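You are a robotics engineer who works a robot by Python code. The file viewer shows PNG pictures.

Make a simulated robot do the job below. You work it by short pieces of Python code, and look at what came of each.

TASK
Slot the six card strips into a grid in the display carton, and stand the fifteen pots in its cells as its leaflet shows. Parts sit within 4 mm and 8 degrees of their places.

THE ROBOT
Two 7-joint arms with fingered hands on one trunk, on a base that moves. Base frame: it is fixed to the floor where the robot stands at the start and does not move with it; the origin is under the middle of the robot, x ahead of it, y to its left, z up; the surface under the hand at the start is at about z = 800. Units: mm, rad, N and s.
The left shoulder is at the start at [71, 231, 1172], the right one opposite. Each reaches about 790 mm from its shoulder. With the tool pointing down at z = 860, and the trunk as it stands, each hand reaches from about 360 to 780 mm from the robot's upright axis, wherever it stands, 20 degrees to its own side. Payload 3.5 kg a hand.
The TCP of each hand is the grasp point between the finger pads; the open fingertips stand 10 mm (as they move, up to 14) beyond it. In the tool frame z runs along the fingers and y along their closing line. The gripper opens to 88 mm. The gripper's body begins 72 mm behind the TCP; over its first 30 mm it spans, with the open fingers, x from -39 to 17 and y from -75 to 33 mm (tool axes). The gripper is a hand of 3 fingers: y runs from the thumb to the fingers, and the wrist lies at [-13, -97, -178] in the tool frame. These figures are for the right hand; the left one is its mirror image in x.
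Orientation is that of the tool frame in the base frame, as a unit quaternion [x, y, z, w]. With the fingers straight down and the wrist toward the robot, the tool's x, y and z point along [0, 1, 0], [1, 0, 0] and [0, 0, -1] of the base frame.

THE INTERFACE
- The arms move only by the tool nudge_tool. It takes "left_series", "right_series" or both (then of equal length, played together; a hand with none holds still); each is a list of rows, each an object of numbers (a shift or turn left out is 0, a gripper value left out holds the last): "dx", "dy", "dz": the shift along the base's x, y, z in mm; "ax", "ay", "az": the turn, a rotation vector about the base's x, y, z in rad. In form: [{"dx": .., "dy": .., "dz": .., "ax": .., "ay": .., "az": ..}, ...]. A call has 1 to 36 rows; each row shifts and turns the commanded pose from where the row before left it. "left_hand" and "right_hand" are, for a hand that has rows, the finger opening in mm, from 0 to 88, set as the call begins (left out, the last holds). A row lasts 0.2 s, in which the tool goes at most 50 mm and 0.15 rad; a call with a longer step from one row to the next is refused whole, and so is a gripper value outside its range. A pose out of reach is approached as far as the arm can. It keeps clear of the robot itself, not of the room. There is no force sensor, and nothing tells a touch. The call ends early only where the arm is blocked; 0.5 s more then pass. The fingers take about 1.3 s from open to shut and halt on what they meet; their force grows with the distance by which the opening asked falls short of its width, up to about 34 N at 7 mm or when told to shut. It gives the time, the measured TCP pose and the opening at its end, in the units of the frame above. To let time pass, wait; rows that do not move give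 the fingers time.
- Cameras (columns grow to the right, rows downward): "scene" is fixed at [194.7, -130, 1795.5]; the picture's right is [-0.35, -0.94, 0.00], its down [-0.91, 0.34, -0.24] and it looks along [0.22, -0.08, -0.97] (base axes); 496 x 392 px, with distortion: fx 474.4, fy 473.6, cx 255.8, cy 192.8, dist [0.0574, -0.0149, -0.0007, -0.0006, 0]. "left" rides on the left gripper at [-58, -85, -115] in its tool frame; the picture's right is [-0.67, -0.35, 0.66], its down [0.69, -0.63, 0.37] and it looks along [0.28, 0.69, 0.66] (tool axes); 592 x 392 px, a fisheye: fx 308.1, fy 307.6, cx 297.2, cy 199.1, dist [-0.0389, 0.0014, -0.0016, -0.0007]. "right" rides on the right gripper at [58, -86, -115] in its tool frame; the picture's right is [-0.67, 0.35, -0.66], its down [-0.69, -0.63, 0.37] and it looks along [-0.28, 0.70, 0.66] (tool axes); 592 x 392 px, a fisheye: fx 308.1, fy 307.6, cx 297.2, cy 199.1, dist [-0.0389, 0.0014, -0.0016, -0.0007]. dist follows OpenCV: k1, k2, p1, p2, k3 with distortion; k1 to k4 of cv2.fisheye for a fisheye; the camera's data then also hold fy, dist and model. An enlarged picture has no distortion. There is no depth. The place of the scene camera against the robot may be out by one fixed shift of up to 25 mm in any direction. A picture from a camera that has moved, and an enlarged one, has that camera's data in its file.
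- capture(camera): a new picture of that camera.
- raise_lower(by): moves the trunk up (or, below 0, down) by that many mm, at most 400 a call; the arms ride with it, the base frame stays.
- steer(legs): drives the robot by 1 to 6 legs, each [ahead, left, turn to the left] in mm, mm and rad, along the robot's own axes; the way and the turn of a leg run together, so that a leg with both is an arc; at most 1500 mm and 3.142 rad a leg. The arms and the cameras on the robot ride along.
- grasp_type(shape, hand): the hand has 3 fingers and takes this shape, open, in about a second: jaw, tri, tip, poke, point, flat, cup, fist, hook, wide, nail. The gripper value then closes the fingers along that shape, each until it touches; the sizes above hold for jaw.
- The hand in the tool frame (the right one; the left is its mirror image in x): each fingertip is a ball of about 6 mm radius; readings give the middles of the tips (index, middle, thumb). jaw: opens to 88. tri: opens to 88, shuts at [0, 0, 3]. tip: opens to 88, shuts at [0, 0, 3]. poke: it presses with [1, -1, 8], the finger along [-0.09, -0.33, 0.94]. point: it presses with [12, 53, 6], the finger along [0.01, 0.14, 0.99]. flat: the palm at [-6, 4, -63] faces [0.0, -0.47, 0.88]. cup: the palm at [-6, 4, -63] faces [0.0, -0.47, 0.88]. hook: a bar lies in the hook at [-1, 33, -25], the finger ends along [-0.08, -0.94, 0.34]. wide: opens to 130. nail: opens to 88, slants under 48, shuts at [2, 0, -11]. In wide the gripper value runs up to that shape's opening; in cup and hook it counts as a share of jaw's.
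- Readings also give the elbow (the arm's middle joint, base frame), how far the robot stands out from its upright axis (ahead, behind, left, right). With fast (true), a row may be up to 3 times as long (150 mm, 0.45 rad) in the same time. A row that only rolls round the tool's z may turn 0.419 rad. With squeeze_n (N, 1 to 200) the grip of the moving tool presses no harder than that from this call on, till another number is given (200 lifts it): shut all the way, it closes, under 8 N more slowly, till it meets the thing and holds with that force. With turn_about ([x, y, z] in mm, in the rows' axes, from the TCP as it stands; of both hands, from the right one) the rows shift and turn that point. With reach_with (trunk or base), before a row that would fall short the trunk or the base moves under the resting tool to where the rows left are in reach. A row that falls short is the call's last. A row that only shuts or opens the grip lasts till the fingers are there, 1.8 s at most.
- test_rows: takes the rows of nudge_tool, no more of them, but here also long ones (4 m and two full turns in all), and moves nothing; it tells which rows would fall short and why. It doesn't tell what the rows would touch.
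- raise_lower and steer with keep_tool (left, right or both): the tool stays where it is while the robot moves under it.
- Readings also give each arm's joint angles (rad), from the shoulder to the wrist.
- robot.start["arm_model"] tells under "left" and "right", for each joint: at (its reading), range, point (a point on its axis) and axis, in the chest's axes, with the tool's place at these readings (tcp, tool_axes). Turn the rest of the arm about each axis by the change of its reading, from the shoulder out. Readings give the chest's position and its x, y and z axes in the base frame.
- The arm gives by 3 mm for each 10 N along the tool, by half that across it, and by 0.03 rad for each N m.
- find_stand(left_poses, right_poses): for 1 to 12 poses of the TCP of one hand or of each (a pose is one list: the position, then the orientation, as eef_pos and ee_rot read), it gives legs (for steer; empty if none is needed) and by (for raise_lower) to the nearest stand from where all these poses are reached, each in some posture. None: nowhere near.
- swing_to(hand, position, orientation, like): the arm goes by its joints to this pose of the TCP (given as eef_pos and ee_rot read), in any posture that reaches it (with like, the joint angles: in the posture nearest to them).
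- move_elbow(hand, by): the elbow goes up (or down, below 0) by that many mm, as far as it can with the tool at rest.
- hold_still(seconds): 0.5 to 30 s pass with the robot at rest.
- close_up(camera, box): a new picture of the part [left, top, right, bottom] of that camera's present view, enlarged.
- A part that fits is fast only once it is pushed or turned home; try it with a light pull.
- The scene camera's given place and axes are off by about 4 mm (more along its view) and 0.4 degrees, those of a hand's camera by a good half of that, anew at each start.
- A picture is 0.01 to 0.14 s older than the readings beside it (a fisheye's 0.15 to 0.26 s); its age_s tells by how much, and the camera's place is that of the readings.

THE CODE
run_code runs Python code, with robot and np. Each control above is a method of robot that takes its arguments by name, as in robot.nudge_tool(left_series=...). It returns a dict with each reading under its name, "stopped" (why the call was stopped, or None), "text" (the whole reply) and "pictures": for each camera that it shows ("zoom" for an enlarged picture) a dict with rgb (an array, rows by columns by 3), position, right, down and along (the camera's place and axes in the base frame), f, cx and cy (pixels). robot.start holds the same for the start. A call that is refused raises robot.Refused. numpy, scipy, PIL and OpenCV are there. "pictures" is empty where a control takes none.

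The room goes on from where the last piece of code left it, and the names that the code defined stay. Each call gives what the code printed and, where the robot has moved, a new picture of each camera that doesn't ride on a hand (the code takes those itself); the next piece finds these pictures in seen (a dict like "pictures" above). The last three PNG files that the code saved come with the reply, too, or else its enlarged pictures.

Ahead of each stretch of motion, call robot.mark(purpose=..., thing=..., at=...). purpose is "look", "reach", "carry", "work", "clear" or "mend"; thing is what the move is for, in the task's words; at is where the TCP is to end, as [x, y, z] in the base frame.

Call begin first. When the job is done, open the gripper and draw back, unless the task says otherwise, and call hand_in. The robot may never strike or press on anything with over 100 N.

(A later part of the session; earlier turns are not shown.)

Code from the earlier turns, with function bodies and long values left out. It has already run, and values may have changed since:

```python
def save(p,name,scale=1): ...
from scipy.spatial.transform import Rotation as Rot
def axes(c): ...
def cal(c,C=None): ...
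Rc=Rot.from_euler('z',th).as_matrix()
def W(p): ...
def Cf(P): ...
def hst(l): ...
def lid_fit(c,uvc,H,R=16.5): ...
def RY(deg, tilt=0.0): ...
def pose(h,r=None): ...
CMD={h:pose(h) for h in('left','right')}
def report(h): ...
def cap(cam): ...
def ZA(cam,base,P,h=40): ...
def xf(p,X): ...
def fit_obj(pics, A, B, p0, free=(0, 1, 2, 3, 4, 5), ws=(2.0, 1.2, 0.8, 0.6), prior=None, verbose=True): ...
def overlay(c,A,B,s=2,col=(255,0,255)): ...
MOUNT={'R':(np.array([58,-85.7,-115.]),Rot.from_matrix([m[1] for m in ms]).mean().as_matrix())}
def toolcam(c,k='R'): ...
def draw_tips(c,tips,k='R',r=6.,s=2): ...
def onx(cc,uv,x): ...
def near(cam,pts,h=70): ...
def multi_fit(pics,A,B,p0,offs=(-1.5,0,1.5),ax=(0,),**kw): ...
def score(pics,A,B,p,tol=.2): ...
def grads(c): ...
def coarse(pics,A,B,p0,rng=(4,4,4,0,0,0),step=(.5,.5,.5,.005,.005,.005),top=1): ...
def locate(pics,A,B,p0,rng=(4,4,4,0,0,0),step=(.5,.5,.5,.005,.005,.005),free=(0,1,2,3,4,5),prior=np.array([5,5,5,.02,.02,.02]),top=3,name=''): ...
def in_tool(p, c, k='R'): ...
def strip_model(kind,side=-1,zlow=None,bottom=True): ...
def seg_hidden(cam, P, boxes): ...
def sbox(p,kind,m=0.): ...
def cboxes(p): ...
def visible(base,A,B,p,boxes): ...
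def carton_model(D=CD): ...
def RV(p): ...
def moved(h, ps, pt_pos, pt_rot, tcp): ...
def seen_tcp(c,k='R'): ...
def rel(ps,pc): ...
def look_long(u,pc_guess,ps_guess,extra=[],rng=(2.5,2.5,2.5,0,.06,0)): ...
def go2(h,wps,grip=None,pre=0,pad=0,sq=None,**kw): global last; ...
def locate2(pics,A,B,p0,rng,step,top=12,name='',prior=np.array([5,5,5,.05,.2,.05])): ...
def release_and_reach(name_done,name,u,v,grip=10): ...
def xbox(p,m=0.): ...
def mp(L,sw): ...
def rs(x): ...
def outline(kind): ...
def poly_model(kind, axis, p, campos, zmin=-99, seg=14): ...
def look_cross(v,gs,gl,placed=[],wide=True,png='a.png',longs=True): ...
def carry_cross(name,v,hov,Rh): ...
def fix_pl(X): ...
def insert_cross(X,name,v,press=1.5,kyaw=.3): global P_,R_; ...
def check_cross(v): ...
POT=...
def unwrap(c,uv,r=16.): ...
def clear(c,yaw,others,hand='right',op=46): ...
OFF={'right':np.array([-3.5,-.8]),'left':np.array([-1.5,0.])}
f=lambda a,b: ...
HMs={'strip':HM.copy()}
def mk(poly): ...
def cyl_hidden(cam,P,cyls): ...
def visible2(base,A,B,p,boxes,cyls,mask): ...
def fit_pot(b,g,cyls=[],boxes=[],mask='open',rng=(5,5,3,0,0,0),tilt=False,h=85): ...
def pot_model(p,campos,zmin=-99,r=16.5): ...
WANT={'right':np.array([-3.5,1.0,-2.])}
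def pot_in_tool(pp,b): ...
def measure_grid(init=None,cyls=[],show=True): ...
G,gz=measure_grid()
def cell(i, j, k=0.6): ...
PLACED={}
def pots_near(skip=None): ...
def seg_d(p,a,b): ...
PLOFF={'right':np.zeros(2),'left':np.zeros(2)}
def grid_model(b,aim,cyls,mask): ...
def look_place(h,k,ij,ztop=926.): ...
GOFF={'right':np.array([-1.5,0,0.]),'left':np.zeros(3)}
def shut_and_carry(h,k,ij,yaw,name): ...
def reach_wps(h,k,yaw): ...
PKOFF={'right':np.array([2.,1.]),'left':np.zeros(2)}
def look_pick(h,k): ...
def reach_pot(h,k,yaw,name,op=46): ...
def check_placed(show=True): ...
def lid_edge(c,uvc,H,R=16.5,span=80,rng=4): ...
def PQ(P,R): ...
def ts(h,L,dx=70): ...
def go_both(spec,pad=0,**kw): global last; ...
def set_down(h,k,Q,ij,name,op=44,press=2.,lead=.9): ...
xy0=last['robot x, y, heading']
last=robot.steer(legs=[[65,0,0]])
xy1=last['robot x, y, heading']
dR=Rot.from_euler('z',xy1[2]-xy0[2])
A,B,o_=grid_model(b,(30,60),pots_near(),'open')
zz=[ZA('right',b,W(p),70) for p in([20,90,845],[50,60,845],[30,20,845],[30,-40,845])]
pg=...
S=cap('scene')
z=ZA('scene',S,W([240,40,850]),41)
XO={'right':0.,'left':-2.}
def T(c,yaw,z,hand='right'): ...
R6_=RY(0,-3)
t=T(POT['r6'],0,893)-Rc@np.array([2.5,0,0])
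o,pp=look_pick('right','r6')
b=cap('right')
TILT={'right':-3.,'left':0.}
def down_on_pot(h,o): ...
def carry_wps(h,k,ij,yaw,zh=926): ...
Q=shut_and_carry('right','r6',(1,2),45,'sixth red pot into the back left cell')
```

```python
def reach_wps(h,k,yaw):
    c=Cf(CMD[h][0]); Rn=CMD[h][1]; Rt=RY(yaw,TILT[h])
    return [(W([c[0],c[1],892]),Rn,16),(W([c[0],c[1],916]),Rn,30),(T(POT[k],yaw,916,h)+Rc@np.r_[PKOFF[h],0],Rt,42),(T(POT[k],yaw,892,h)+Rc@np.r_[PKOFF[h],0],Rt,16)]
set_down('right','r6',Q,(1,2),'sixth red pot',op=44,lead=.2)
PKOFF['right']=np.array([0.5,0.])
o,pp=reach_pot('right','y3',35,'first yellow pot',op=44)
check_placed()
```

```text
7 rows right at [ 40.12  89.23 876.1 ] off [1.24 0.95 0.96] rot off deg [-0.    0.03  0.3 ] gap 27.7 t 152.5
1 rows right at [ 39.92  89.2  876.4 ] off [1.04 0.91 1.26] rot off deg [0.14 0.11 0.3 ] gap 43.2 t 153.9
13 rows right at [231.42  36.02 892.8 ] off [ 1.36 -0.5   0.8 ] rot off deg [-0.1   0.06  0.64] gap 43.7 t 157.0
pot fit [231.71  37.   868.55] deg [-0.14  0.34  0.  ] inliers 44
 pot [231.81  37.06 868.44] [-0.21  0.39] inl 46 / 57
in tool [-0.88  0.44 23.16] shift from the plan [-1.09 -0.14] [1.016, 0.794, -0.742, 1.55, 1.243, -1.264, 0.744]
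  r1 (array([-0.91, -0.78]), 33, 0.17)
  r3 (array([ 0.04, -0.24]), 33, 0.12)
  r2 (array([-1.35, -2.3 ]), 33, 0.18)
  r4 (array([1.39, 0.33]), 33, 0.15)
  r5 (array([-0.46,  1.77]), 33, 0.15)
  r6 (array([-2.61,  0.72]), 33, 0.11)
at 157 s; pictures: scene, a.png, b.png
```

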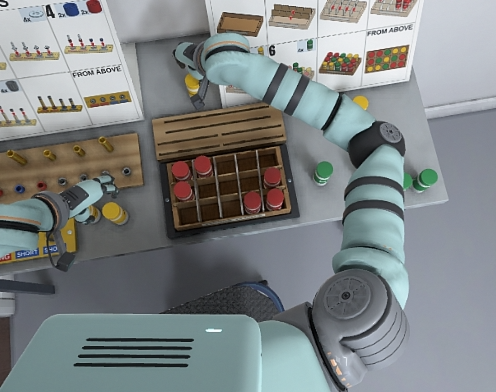

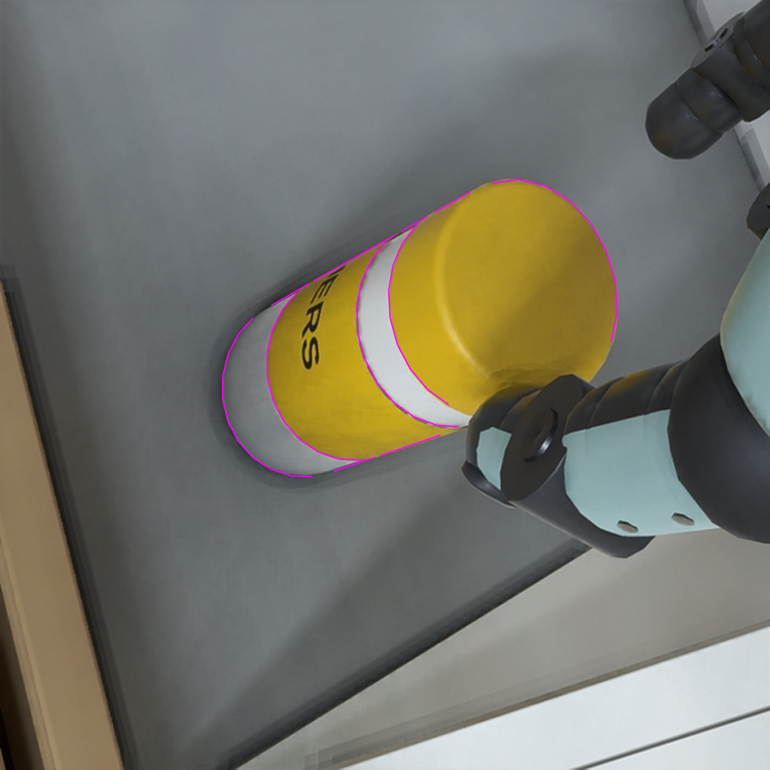

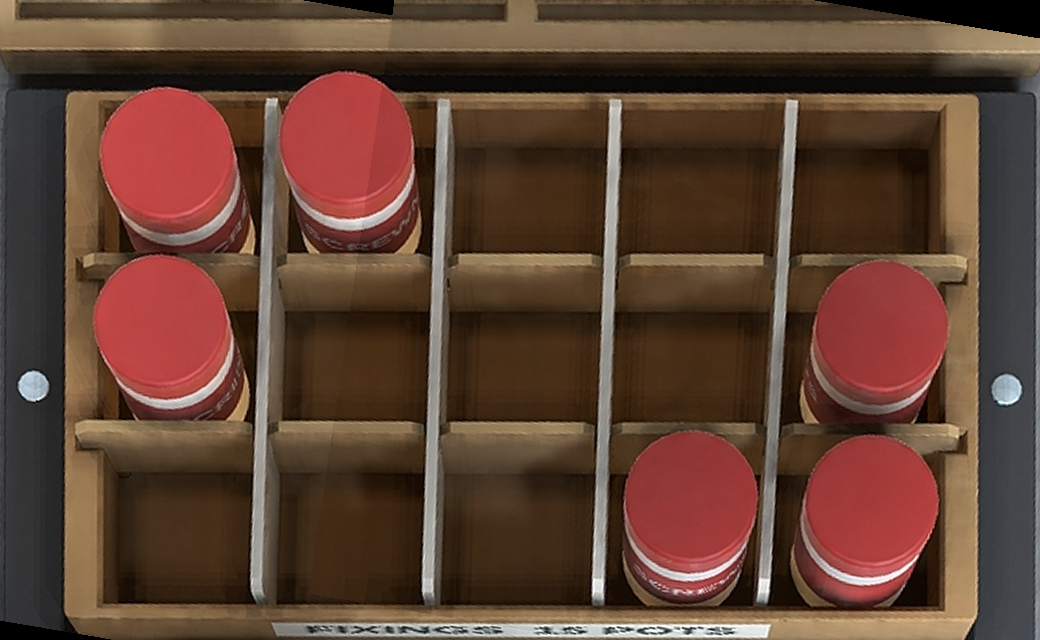

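```python
HMs['open']=HMs['open']; 
HMs['held']=mk([(572,445),(598,400),(665,335),(770,283),(850,288),(1020,400),(1184,330),(1184,784),(900,784),(905,690),(828,560),(692,642),(570,650),(490,607),(495,560),(605,548),(616,520),(628,490),(600,475),(580,470)])
def grid_fit(h,b,aim,cyls):
    A,B,o=grid_model(b,aim,cyls,'held')
    ey=(CMD[h][1].apply([0,1,0])@Rc); ex=(CMD[h][1].apply([1,0,0])@Rc)*(1 if h=='right' else -1)
    zz=[ZA(h,b,W(o+d),70) for d in(0*ex,ex*55+ey*10,-ex*35-ey*25,ey*75+ex*30,ex*15-ey*50)]
    pg=locate(zz,A,B,np.r_[o+GOFF[h],0,0,0],rng=(4,4,3,0,0,0),prior=np.array([6,6,6,.006,.006,.006]),top=5,name=' grid')
    return pg,o,overlay(zz[1],W(xf(pg,A)),W(xf(pg,B)),s=1.3),len(A)
def lower(h,Q,press=3.,lead=.3):
    d=Q['foot']-Q['pg'][:3]; P=CMD[h][0]-Rc@np.r_[d[:2],0]+CMD[h][1].apply([0,lead,0]); Rn=CMD[h][1]; z1=CMD[h][0][2]-d[2]-44-press
    go2(h,[(P-[0,0,max(d[2]-1.,1.5)],Rn,6),(np.r_[P[:2],z1+8],Rn,16),(np.r_[P[:2],z1],Rn,5)],rnd=1.5,pad=2,acc=8)
def look_seated(h,k,Q):
    b=cap(h); kk=b['cam']; cc=cal(b); o_in,ax=pot_in_tool(Q['pp'],Q['b'])
    Rt=axes(cc).T@MOUNT[kk][1]; g=np.r_[Cf(cc['position']+Rt@(o_in-MOUNT[kk][0])),Q['pp'][3:]]
    others=pots_near(k); bx=[(sbox(G[n],'long',.5) if n in'FB' else xbox(G[n],.5)) for n in G if n!='carton']+cboxes(G['carton'])
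    pp,im=fit_pot(b,g,cyls=others,boxes=bx,mask='held',rng=(1.5,1.5,1.5,.025,.025,0),tilt=True,h=70)
    pg,o,im2,n=grid_fit(h,b,Q['aim'],others+[tuple(pp[:3])])
    foot=xf(pp,np.array([[0,0,-72.]]))[0]; print(' seated: foot - aim',foot-pg[:3]+[0,0,44],'top - aim',pp[:2]-pg[:2],'n',n)
    save(hst([im,im2]),'c.png'); return foot-pg[:3]+[0,0,44]
def let_go(h,k,Q,name,op=44):
    robot.mark(purpose='clear',thing=name,at=list(CMD[h][0]+[0,0,35]))
    go2(h,[],grip=op,pad=1); PLACED[k]=Q['aim']; POT.pop(k)
PLOFF['right']=np.array([-.5,0.]); GOFF['right']=np.array([-.5,0,0])
down_on_pot('right',o)
Q=shut_and_carry('right','y3',(0,0),72,'first yellow pot into the centre cell')
```

```text
shift [  0.4    1.04 -26.44] z 865.5551398481234
4 rows right at [230.78  38.23 864.6 ] off [ 0.31  0.68 -0.96] rot off deg [-0.1   0.06  0.64] gap 43.7 t 158.0
1 rows right at [230.82  38.55 864.6 ] off [ 0.35  0.99 -0.96] rot off deg [-0.1   0.06  0.64] gap 27.5 t 159.5
15 rows right at [ -5.12   0.72 927.5 ] off [-1.29  1.24  1.5 ] rot off deg [0.19 0.05 0.3 ] gap 27.8 t 162.7
[0.661, 1.19, -0.559, 2.368, 1.607, -1.241, 0.44] [[-0.1, 18.0, 2.5], [-7.2, -2.2, -49.8], [0.7, -21.6, 2.2]]
pot fit [ -0.93   1.35 928.88] deg [-0.19  0.13  0.  ] inliers 34
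 pot [ -0.94   1.35 928.89] [-0.19  0.13] inl 34 / 42
 grid fit [ -0.29   0.28 848.65] deg [0.36 0.41 0.22] inliers 251
 foot - aim [-0.81  0.82  8.23] grid off [-0.4   0.2  -2.15] n 163 in tool (array([-2.26,  2.69, -2.24]), array([-0.  , -0.06,  1.  ]))
at 163 s; pictures: scene, a.png
```

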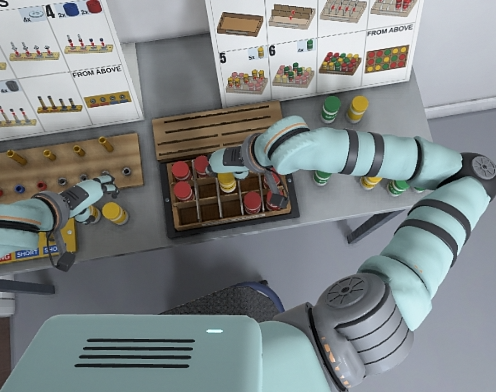

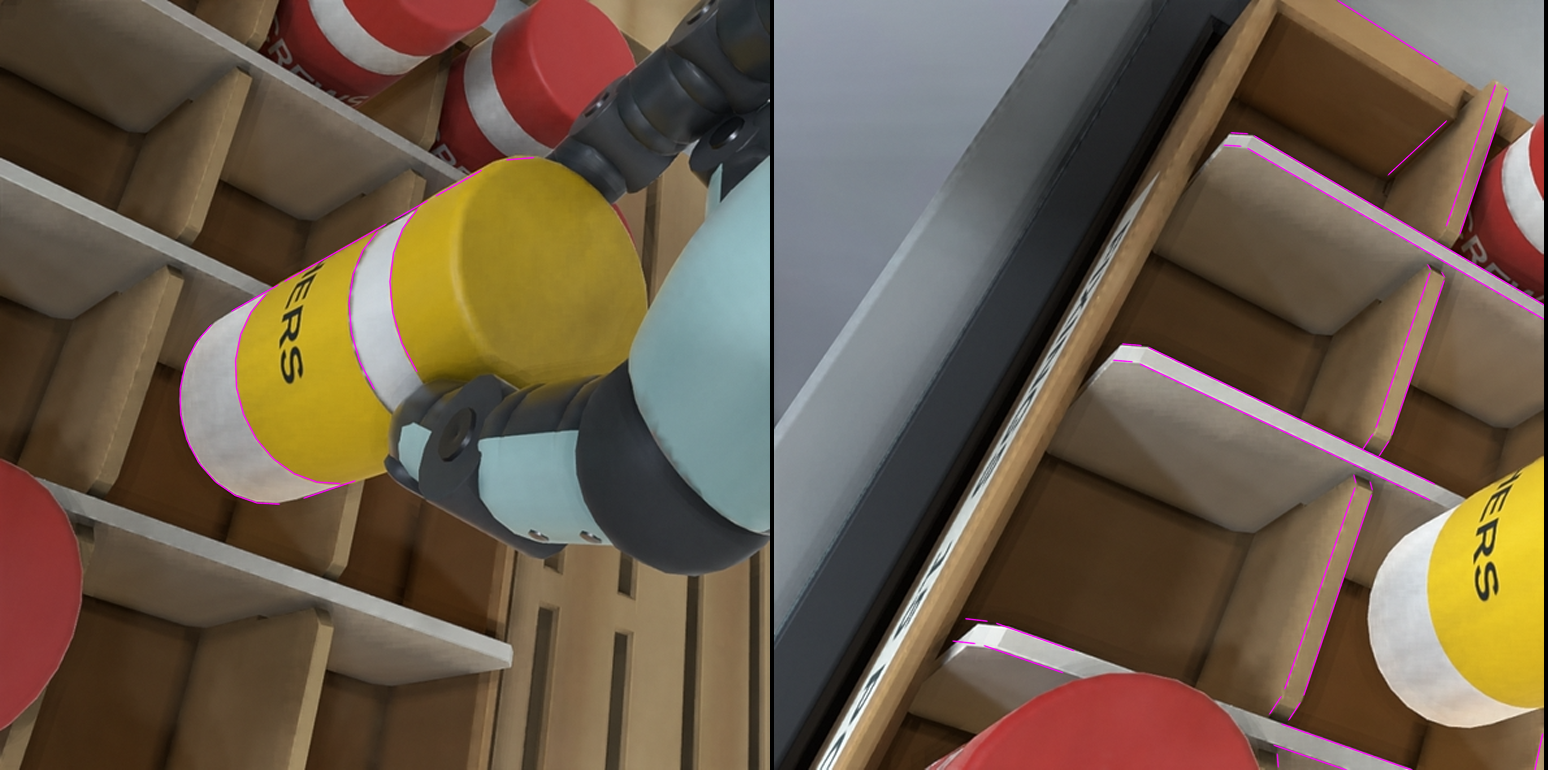

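```python
lower('right',Q)
e=look_seated('right','y3',Q)
```

```text
9 rows right at [ -1.85  -0.88 872.8 ] off [1.08 0.18 2.03] rot off deg [0.19 0.05 0.3 ] gap 26.4 t 164.6
pot fit [ -0.45  -0.21 878.43] deg [-0.28 -2.46  0.  ] inliers 15
 pot [ -0.41   0.   878.25] [-0.9  -2.68] inl 15 / 15
 grid fit [ -0.91   0.28 849.16] deg [0.2  0.41 0.15] inliers 139
 seated: foot - aim [ 3.86 -1.4   1.18] top - aim [ 0.5  -0.28] n 125
at 165 s; pictures: scene, c.png
```

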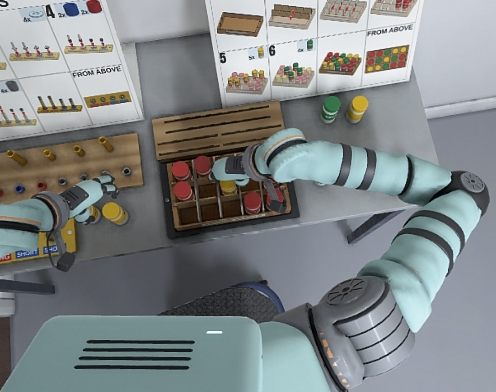

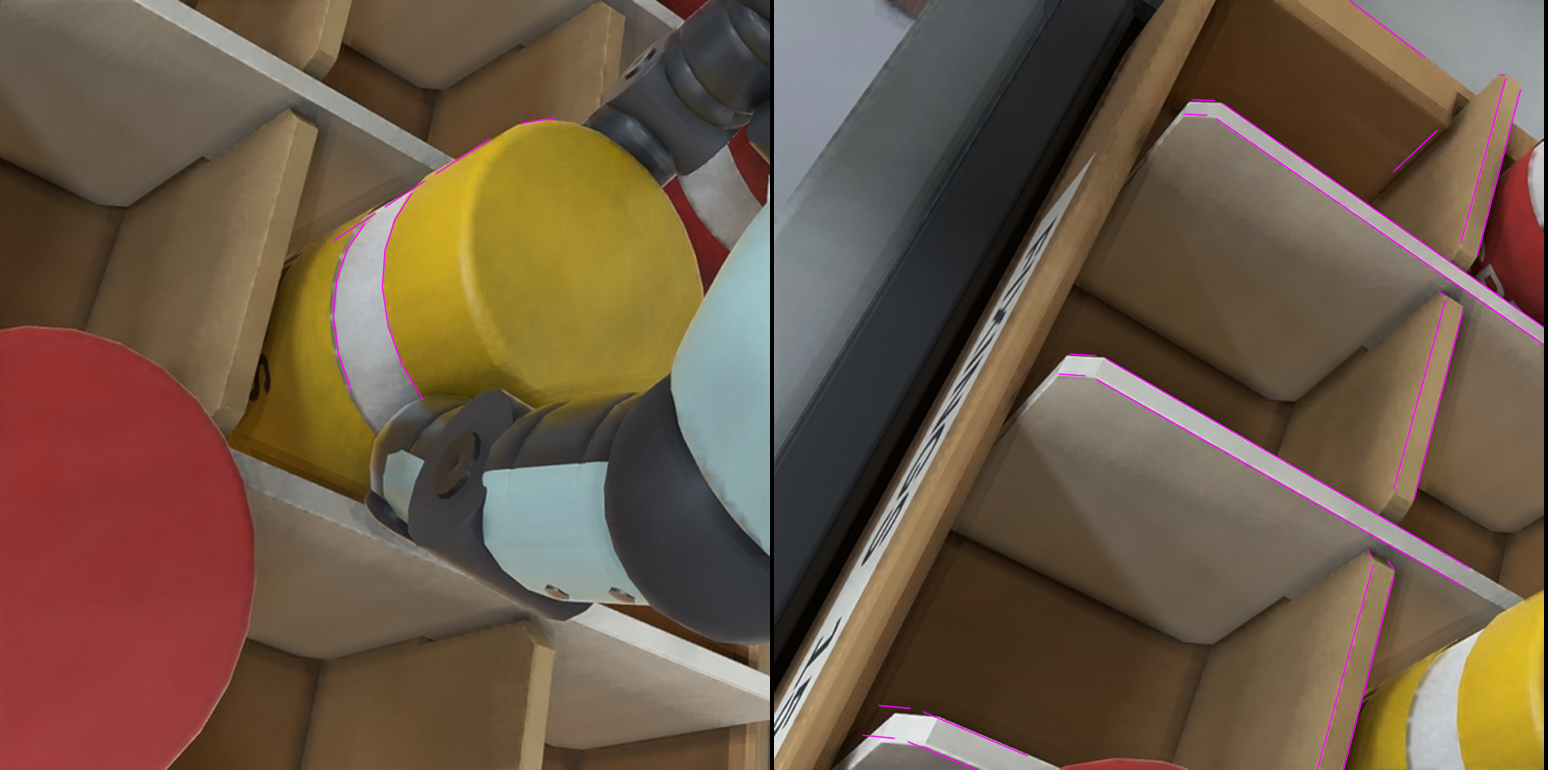

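```python
def look_seated(h,k,Q):
    b=cap(h); kk=b['cam']; cc=cal(b); o_in,ax=pot_in_tool(Q['pp'],Q['b'])
    Rt=axes(cc).T@MOUNT[kk][1]; g=np.r_[Cf(cc['position']+Rt@(o_in-MOUNT[kk][0])),Q['pp'][3:]]
    others=pots_near(k); bx=[(sbox(G[n],'long',.5) if n in'FB' else xbox(G[n],.5)) for n in G if n!='carton']+cboxes(G['carton'])
    pp,im=fit_pot(b,g,cyls=others,boxes=bx,mask='held',rng=(1.5,1.5,1.5,0,0,0),tilt=False,h=70)
    pg,o,im2,n=grid_fit(h,b,Q['aim'],others+[tuple(pp[:3])])
    foot=xf(pp,np.array([[0,0,-72.]]))[0]; print(' seated: foot - aim',foot-pg[:3]+[0,0,44],'top - aim',pp[:2]-pg[:2],'by the hover fit',xf(g,np.array([[0,0,-72.]]))[0]-pg[:3]+[0,0,44])
    save(hst([im,im2]),'c.png'); return foot-pg[:3]+[0,0,44]
let_go('right','y3',Q,'first yellow pot')
PKOFF['right']=np.array([2.,1.])
o,pp=reach_pot('right','y1',35,'second yellow pot',op=44)
check_placed()
G,gz=measure_grid(G,[(p[0],p[1],877.5) for p in PLACED.values()])
```

```text
1 rows right at [ -1.12  -1.45 871.9 ] off [ 1.8  -0.39  1.13] rot off deg [0.2  0.16 0.3 ] gap 44.0 t 166.0
16 rows right at [ 123.2  -296.17  891.4 ] off [ 1.34  1.01 -0.6 ] rot off deg [ 0.39 -0.26  0.49] gap 44.6 t 169.3
pot fit [ 123.79 -295.63  867.69] deg [-0.08  0.33  0.  ] inliers 41
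 pot [ 123.77 -295.6   867.72] [-0.12  0.34] inl 45 / 57
in tool [-0.55 -0.27 23.42] shift from the plan [0.57 1.9 ] [-0.066, 1.485, 0.028, 1.766, 1.922, -0.859, -0.145]
  r1 (array([-0.9 , -0.84]), 33, 0.15)
  r3 (array([-0.03, -0.23]), 33, 0.11)
  r2 (array([-1.34, -2.43]), 33, 0.17)
  r4 (array([1.35, 0.35]), 33, 0.14)
  r5 (array([-0.48,  1.77]), 33, 0.13)
  r6 (array([-2.66,  0.74]), 33, 0.13)
  y3 (array([ 1.01, -1.19]), 33, 0.06)
fit [  0.07   0.06 838.5 ] deg [ 0.    0.   -0.15] n 29 med 0.044
F fit [-20.44   1.28 850.8 ] deg [ 0.    0.   -0.22] inliers 55
B fit [ 22.83  -0.84 850.8 ] deg [ 0.   0.  -0.1] inliers 48
X66 fit [  1.39  66.31 850.8 ] deg [ 0.    0.   -1.79] inliers 19
X22 fit [  1.11  22.12 850.8 ] deg [ 0.    0.   -1.85] inliers 40
X-22 fit [ -1.05 -21.93 850.8 ] deg [ 0.    0.   -2.07] inliers 38
X-66 fit [  0.32 -66.05 850.8 ] deg [ 0.    0.   -3.31] inliers 20
at 169 s; pictures: scene, a.png, b.png
```

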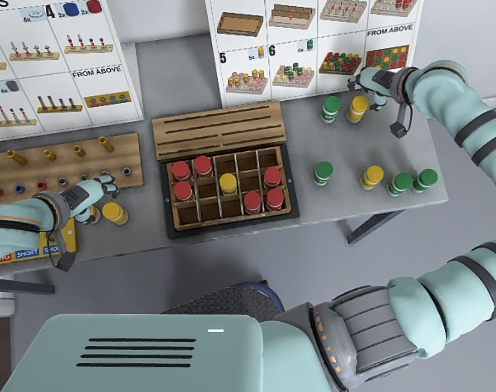

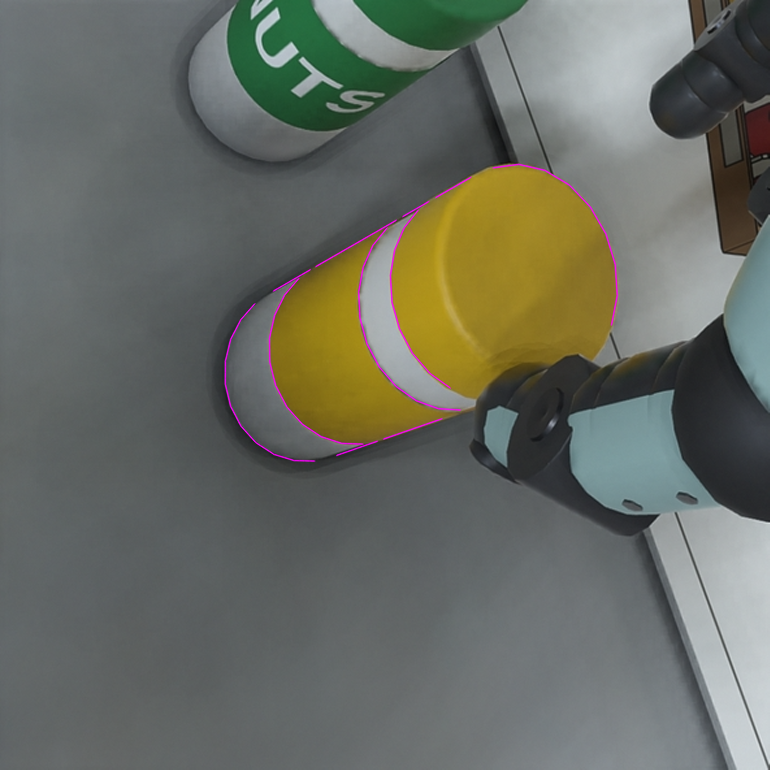

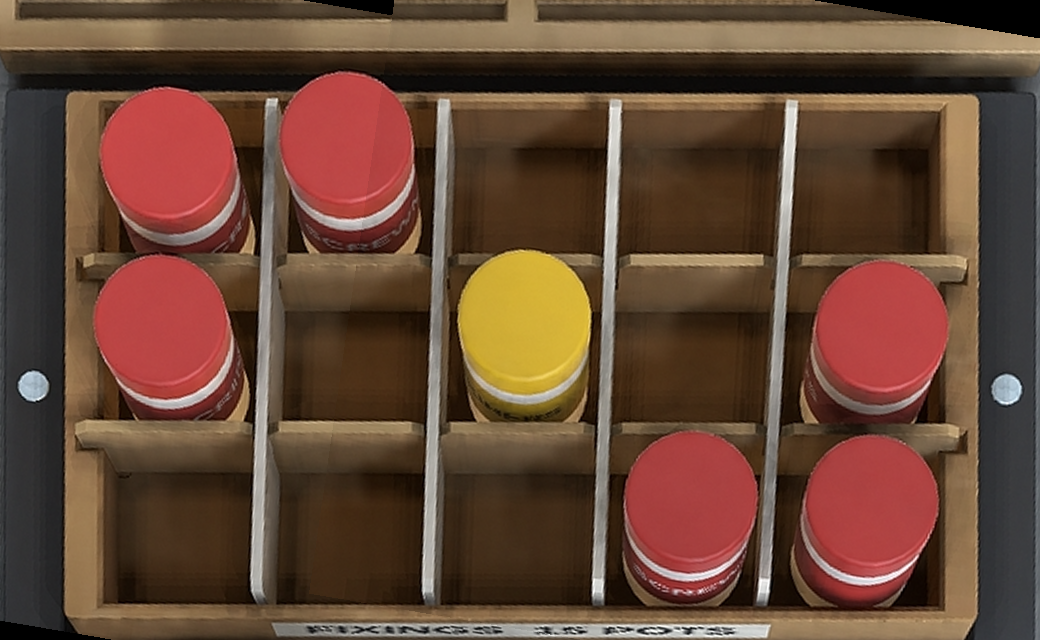

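```python
PLOFF['right']=np.array([0,0.])
down_on_pot('right',o)
Q=shut_and_carry('right','y1',(1,-2),50,'second yellow pot into the back right cell')
```

```text
shift [ -0.36   0.91 -26.74] z 865.2584183756419
4 rows right at [ 123.32 -297.27  864.1 ] off [ 1.81 -1.   -1.16] rot off deg [ 0.39 -0.26  0.49] gap 44.6 t 170.5
1 rows right at [ 123.3  -296.16  866.1 ] off [1.8  0.12 0.84] rot off deg [ 0.39 -0.26  0.49] gap 27.3 t 172.7
15 rows right at [ 42.79 -89.32 926.5 ] off [2.33 0.28 0.5 ] rot off deg [-0.07  0.04  0.43] gap 27.2 t 175.8
[0.424, 1.471, -0.401, 2.327, 1.482, -1.002, 0.574] [[-0.2, 18.0, 2.4], [-7.4, -2.1, -49.4], [-0.1, -21.0, 1.6]]
pot fit [ 44.48 -86.16 930.5 ] deg [-1.36 -0.34  0.  ] inliers 36
 pot [ 44.59 -86.12 930.32] [-1.37 -0.32] inl 35 / 42
 grid fit [ 42.74 -87.91 851.55] deg [0.14 0.95 0.14] inliers 123
 foot - aim [2.25 0.07 6.79] grid off [-1.1   1.04  0.75] n 157 in tool (array([-0.87,  2.8 , -2.98]), array([-0.02, -0.07,  1.  ]))
at 176 s; pictures: scene, a.png
```

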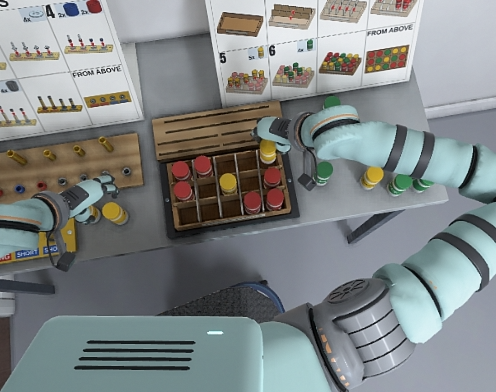

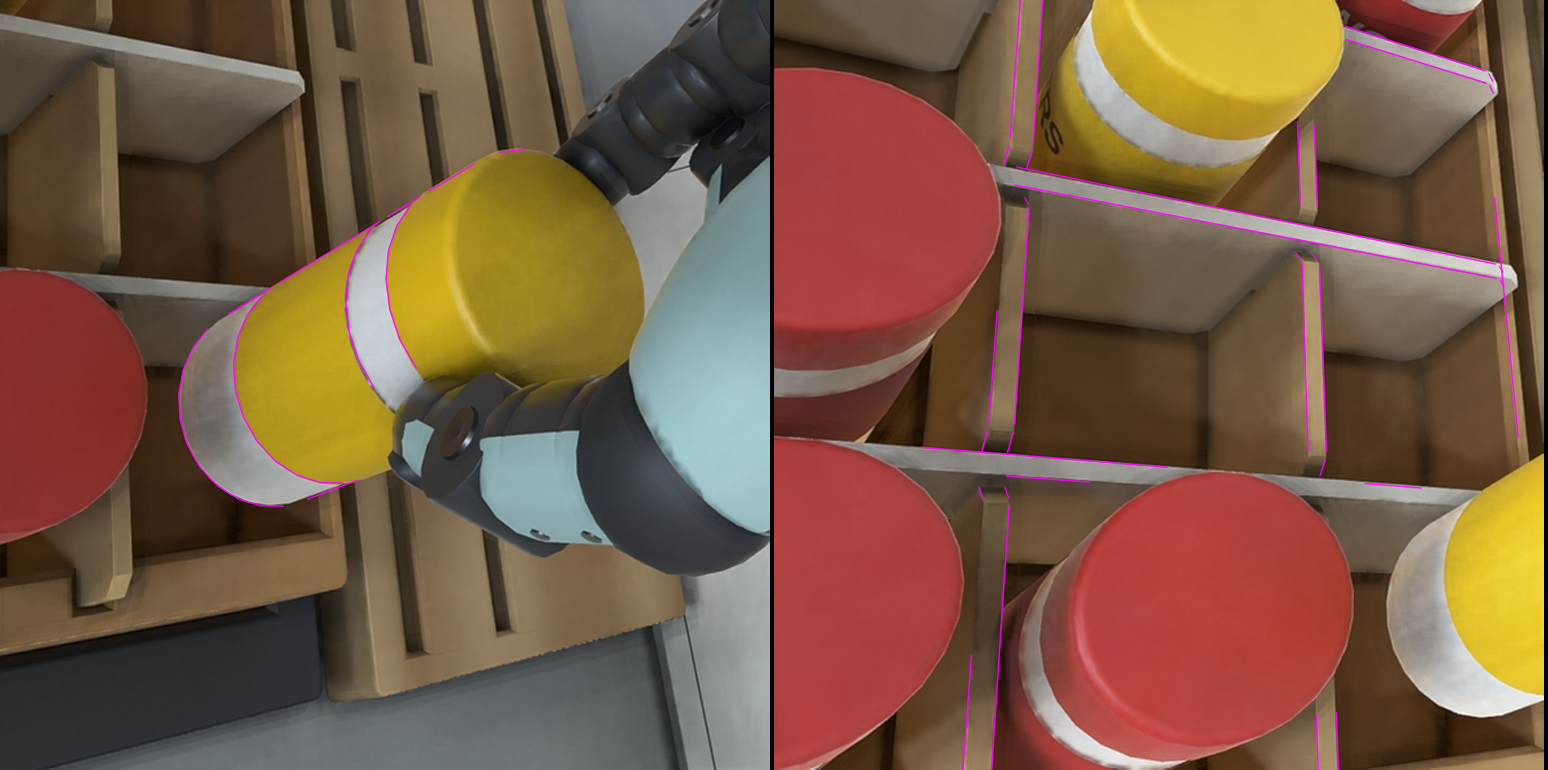

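```python
Q['foot'][0]-=.5
lower('right',Q)
e=look_seated('right','y1',Q)
```

```text
8 rows right at [ 40.3  -88.59 874.6 ] off [1.4  0.86 2.39] rot off deg [-0.07  0.04  0.43] gap 27.2 t 177.5
pot fit [ 43.08 -84.88 875.22] deg [-1.37 -0.31  0.  ] inliers 3
 pot [ 41.59 -85.59 876.54] [-1.37 -0.31] inl 1 / 2
 grid fit [ 42.12 -89.03 851.5 ] deg [0.15 0.67 0.08] inliers 82
 seated: foot - aim [-0.14  1.73 -2.94] top - aim [-0.53  3.44] by the hover fit [-0.31  0.98 -1.22]
at 178 s; pictures: scene, c.png
```

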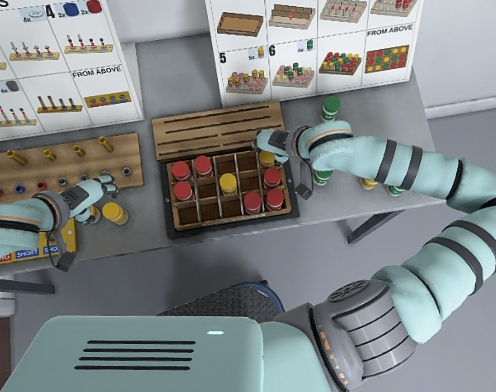

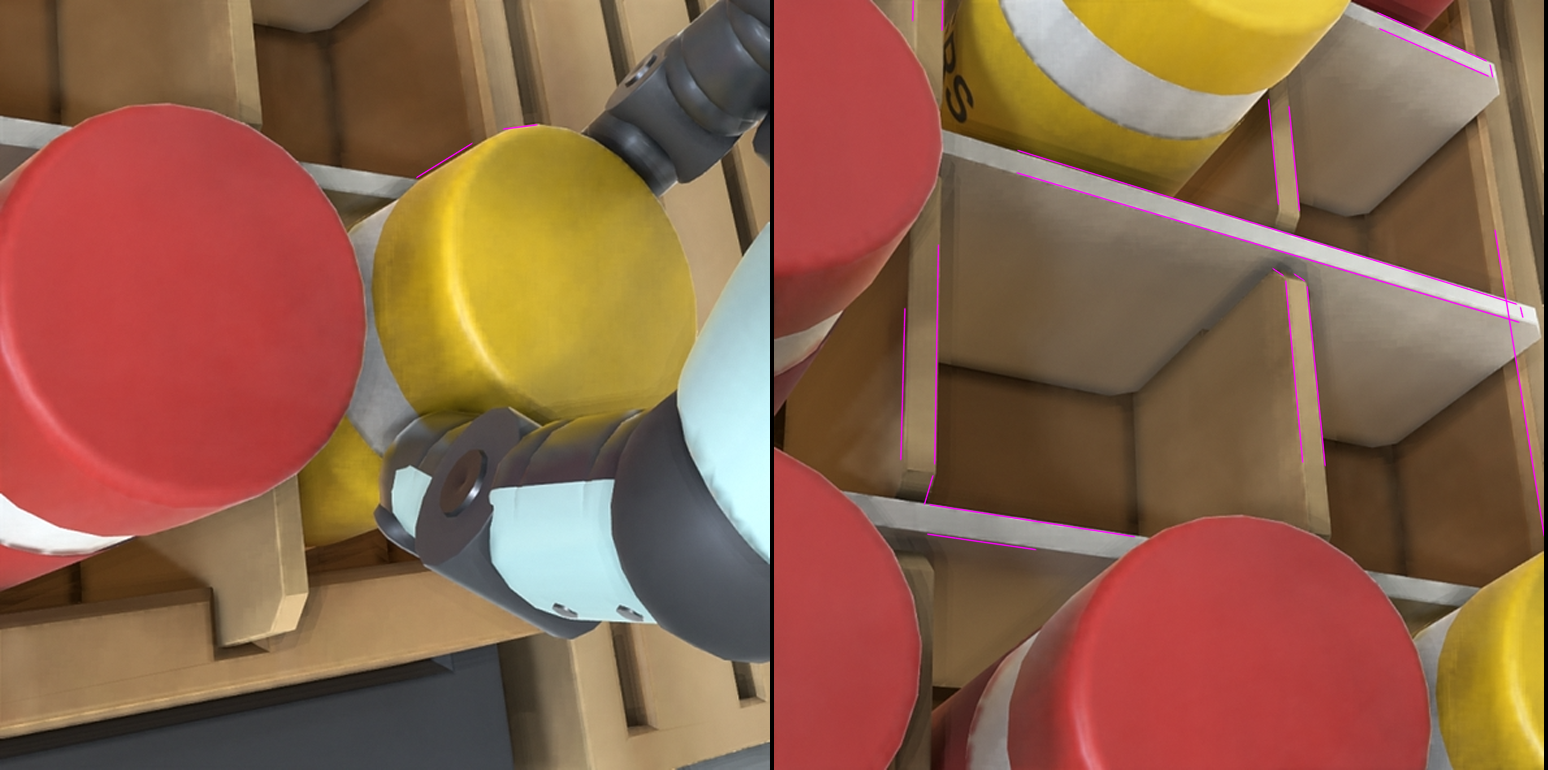

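```python
let_go('right','y1',Q,'second yellow pot')
o,pp=reach_pot('right','y2',30,'third yellow pot',op=44)
check_placed()
```

```text
1 rows right at [ 39.7  -87.58 873.6 ] off [0.79 1.86 1.39] rot off deg [-0.07  0.04  0.43] gap 43.3 t 178.9
13 rows right at [ -30.47 -293.23  892.2 ] off [1.06 0.47 0.2 ] rot off deg [ 0.28 -0.11  0.37] gap 43.8 t 181.9
pot fit [ -28.31 -293.17  868.96] deg [-0.23  0.38  0.  ] inliers 45
 pot [ -28.28 -293.14  868.94] [-0.26  0.41] inl 44 / 57
in tool [-1.5   0.93 24.69] shift from the plan [1.92 0.86] [-0.855, 1.201, 0.66, 2.267, 1.651, -0.836, 0.045]
  r1 (array([-1.  , -0.88]), 33, 0.15)
  r3 (array([-0.11, -0.21]), 33, 0.16)
  r2 (array([-1.36, -2.45]), 33, 0.22)
  r4 (array([1.34, 0.33]), 33, 0.13)
  r5 (array([-0.51,  1.74]), 33, 0.13)
  r6 (array([-2.53,  0.66]), 33, 0.19)
  y3 (array([ 0.99, -1.23]), 33, 0.08)
  y1 (array([-1.94, -0.64]), 33, 0.08)
at 182 s; pictures: scene, a.png, b.png
```

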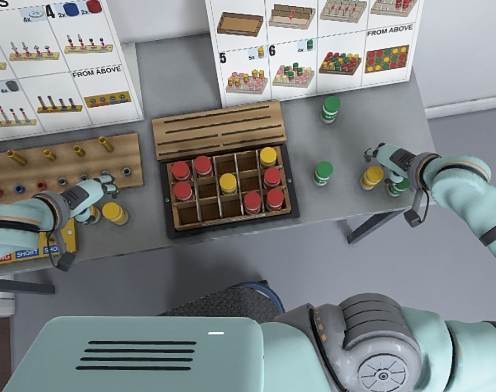

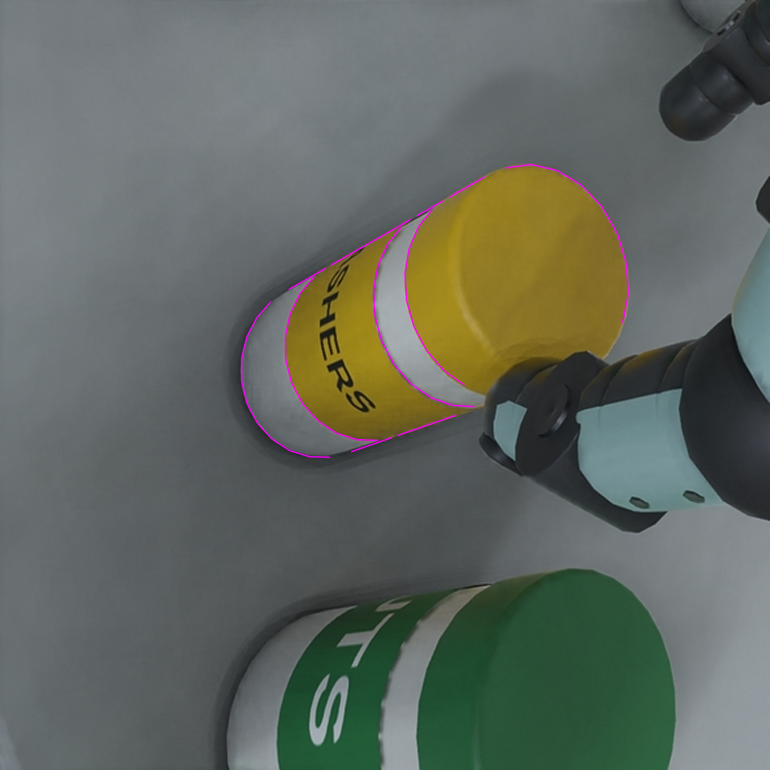

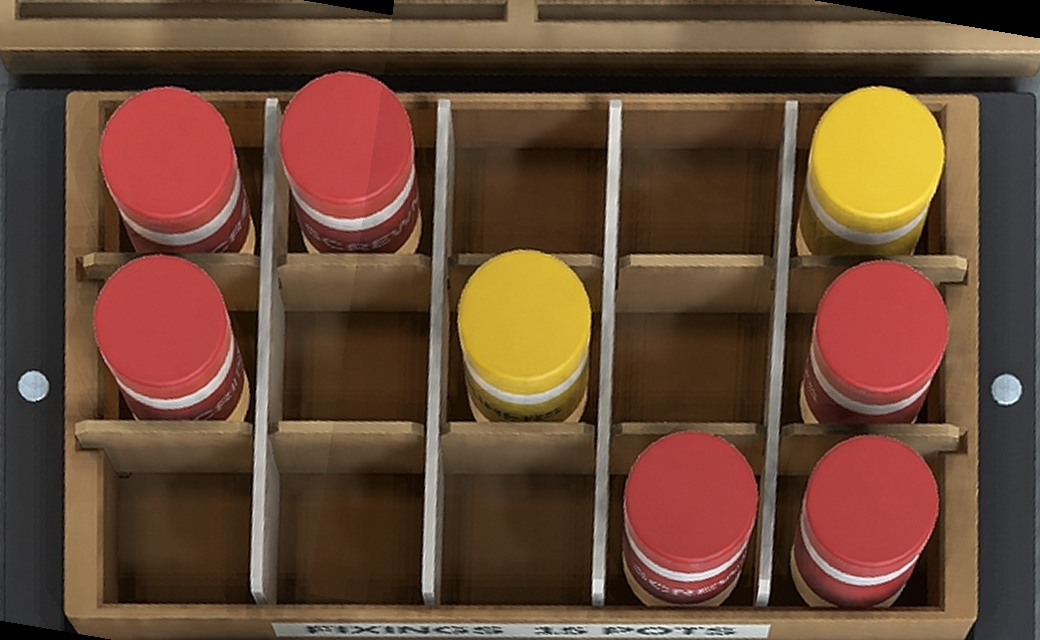

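```python
down_on_pot('right',o)
Q=shut_and_carry('right','y2',(1,-1),42,'third yellow pot into the back row')
bl=cap('left'); zt=ZA('left',bl,pose('left')[0],90); save(draw_tips(zt,last['left_fingertips'],'L',s=1.5),'b.png')
```

```text
shift [  1.3    0.74 -27.95] z 864.0482066687433
5 rows right at [ -29.5  -292.43  864.6 ] off [0.73 0.53 0.55] rot off deg [ 0.28 -0.11  0.37] gap 43.8 t 182.9
1 rows right at [ -29.33 -292.29  864.8 ] off [0.9  0.67 0.75] rot off deg [ 0.28 -0.11  0.37] gap 28.6 t 184.4
16 rows right at [ 41.33 -45.17 926.4 ] off [0.72 0.76 0.4 ] rot off deg [ 0.31 -0.24  0.33] gap 28.4 t 188.5
[-0.948, 2.382, 0.775, 2.292, 0.799, -0.506, 1.52] [[1.4, 18.1, 3.3], [-7.1, -2.5, -48.9], [2.3, -20.9, 1.5]]
pot fit [ 43.84 -44.27 929.56] deg [0.01 0.76 0.  ] inliers 35
 pot [ 43.91 -44.28 929.43] [0.03 0.78] inl 35 / 42
 grid fit [ 43.1  -46.5  849.42] deg [0.04 0.04 0.08] inliers 212
 foot - aim [-0.17  2.25  8.02] grid off [-0.85 -1.23 -1.38] n 181 in tool (array([-1.03,  3.41, -2.5 ]), array([ 0.01, -0.07,  1.  ]))
at 189 s; pictures: scene, a.png, b.png
```

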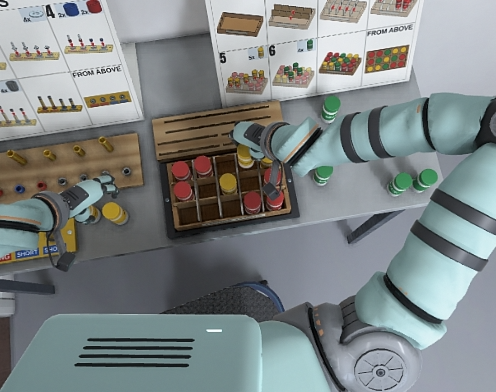

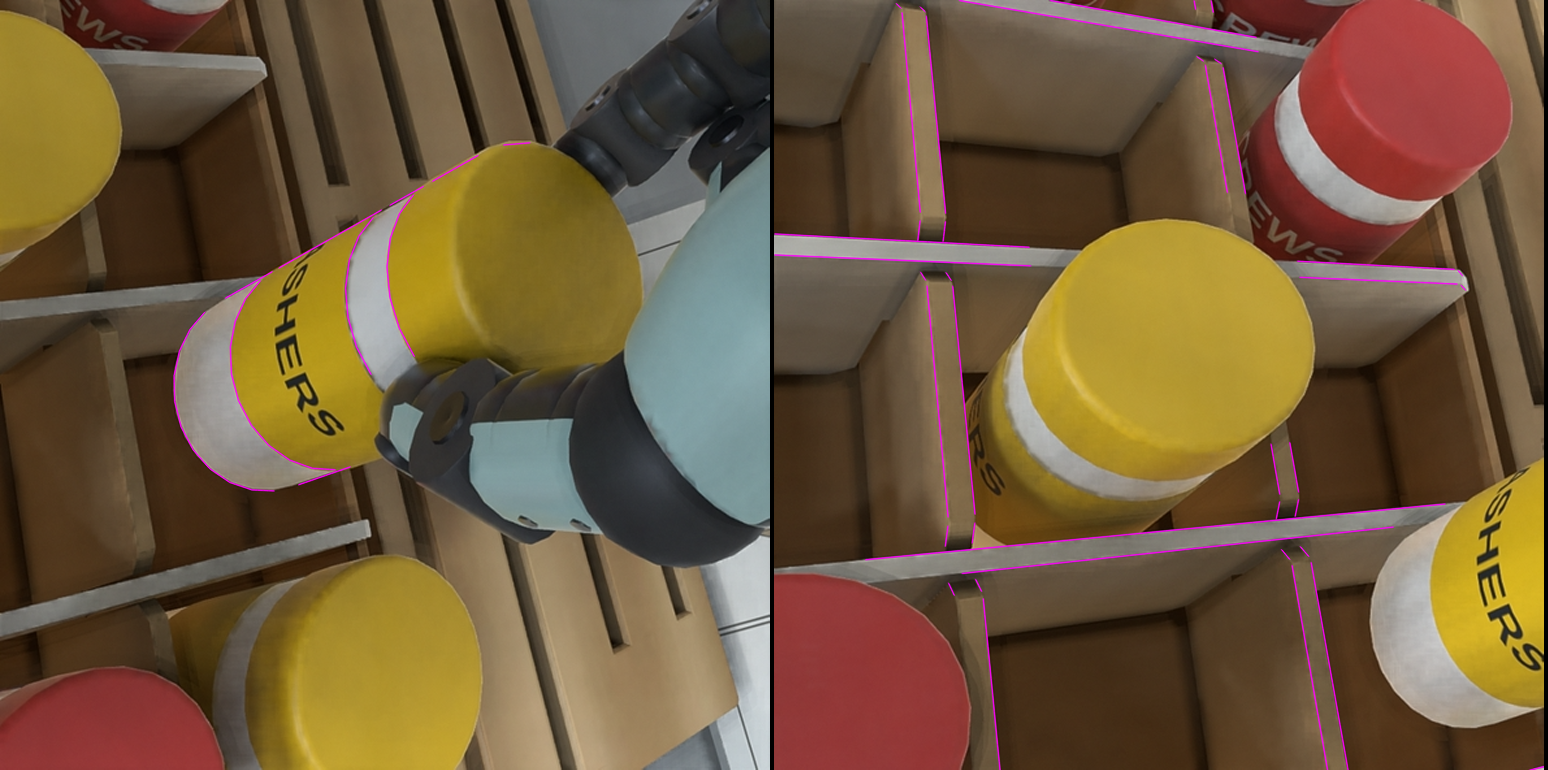

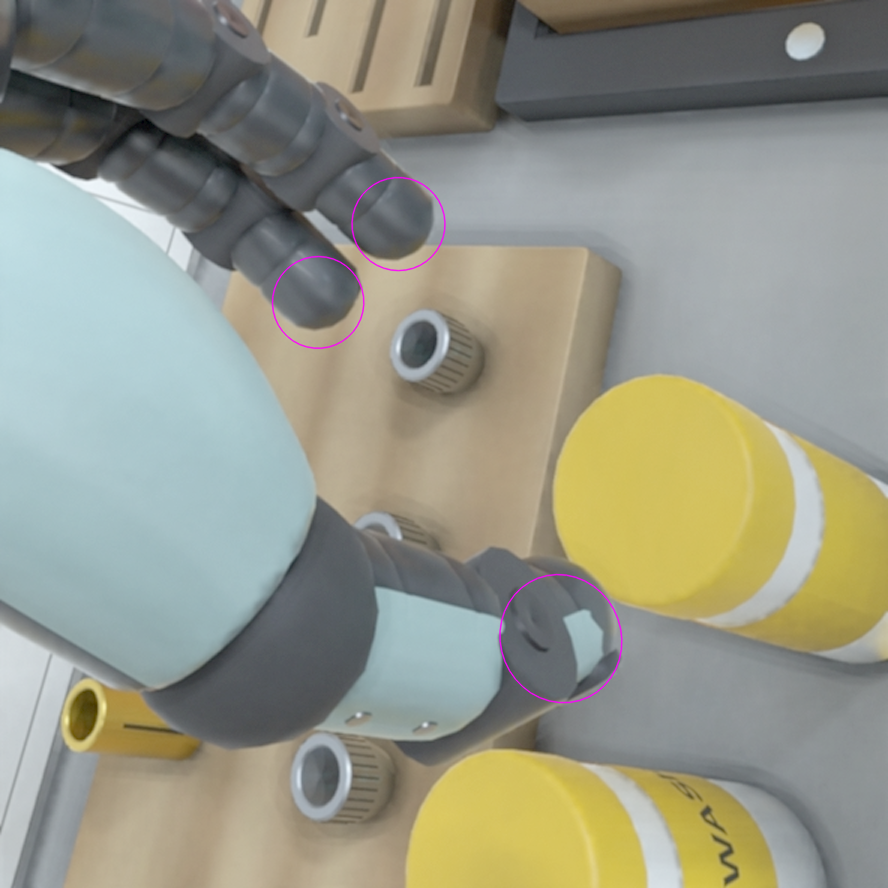

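```python
WANT['left']=np.array([1.1,1.3,-6.])
lower('right',Q,lead=1.1)
e=look_seated('right','y2',Q)
POT['y4']=(-18.3,233.);
ol,ppl=look_pick('left','y4'); print(seen_tcp(cap('left'),'L'),Cf(pose('left')[0]))
S=cap('scene')
for k in('y4','y5','g1','g2','g3','g4'): print(k,POT[k],lid_fit(ZA('scene',S,W([*POT[k],860]),41),POT[k],870.))
```

```text
9 rows right at [ 43.03 -45.04 873.6 ] off [1.45 2.4  2.62] rot off deg [ 0.42 -0.27  0.17] gap 28.5 t 190.4
pot fit [ 49.09 -43.44 871.6 ] deg [0.02 0.75 0.  ] inliers 9
 pot [ 49.72 -43.27 870.78] [0.06 0.74] inl 9 / 18
 grid fit [ 42.6  -45.26 849.41] deg [0.05 0.09 0.07] inliers 114
 seated: foot - aim [ 6.19  2.05 -6.63] top - aim [7.11 1.98] by the hover fit [ 1.66  1.43 -2.28]
pot fit [-17.91 230.54 871.1 ] deg [ 0.06 -0.36  0.  ] inliers 50
 pot [-17.92 230.54 871.12] [ 0.07 -0.37] inl 52 / 62
in tool [ 2.6   6.13 55.1 ] shift from the plan [ 0.38 -2.46] [1.48, 1.166, -1.447, 2.285, 1.314, -0.909, 0.908]
[-24.02 232.95 926.23] [-23.96 232.35 926.7 ]
y4 (-18.3, 233.0) (array([-17.37, 233.02]), 33, np.float64(0.08354241349655736), np.float64(16.5984748031037))
y5 (-4.9, 289.8) (array([-10.88, 288.21]), 21, np.float64(1.7841832572191514), np.float64(33.54169208965709))
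g1 (-4.4, -197.1) None
g2 (132.8, -241.1) (array([ 132.34, -240.79]), 33, np.float64(0.06303189681179078), np.float64(16.42270246808101))
g3 (-54, -346.6) (array([ -53.99, -346.28]), 33, np.float64(0.18177631227406454), np.float64(16.40545502700285))
g4 (-54.6, -397.5) None
at 190 s; pictures: scene, c.png, a.png
```

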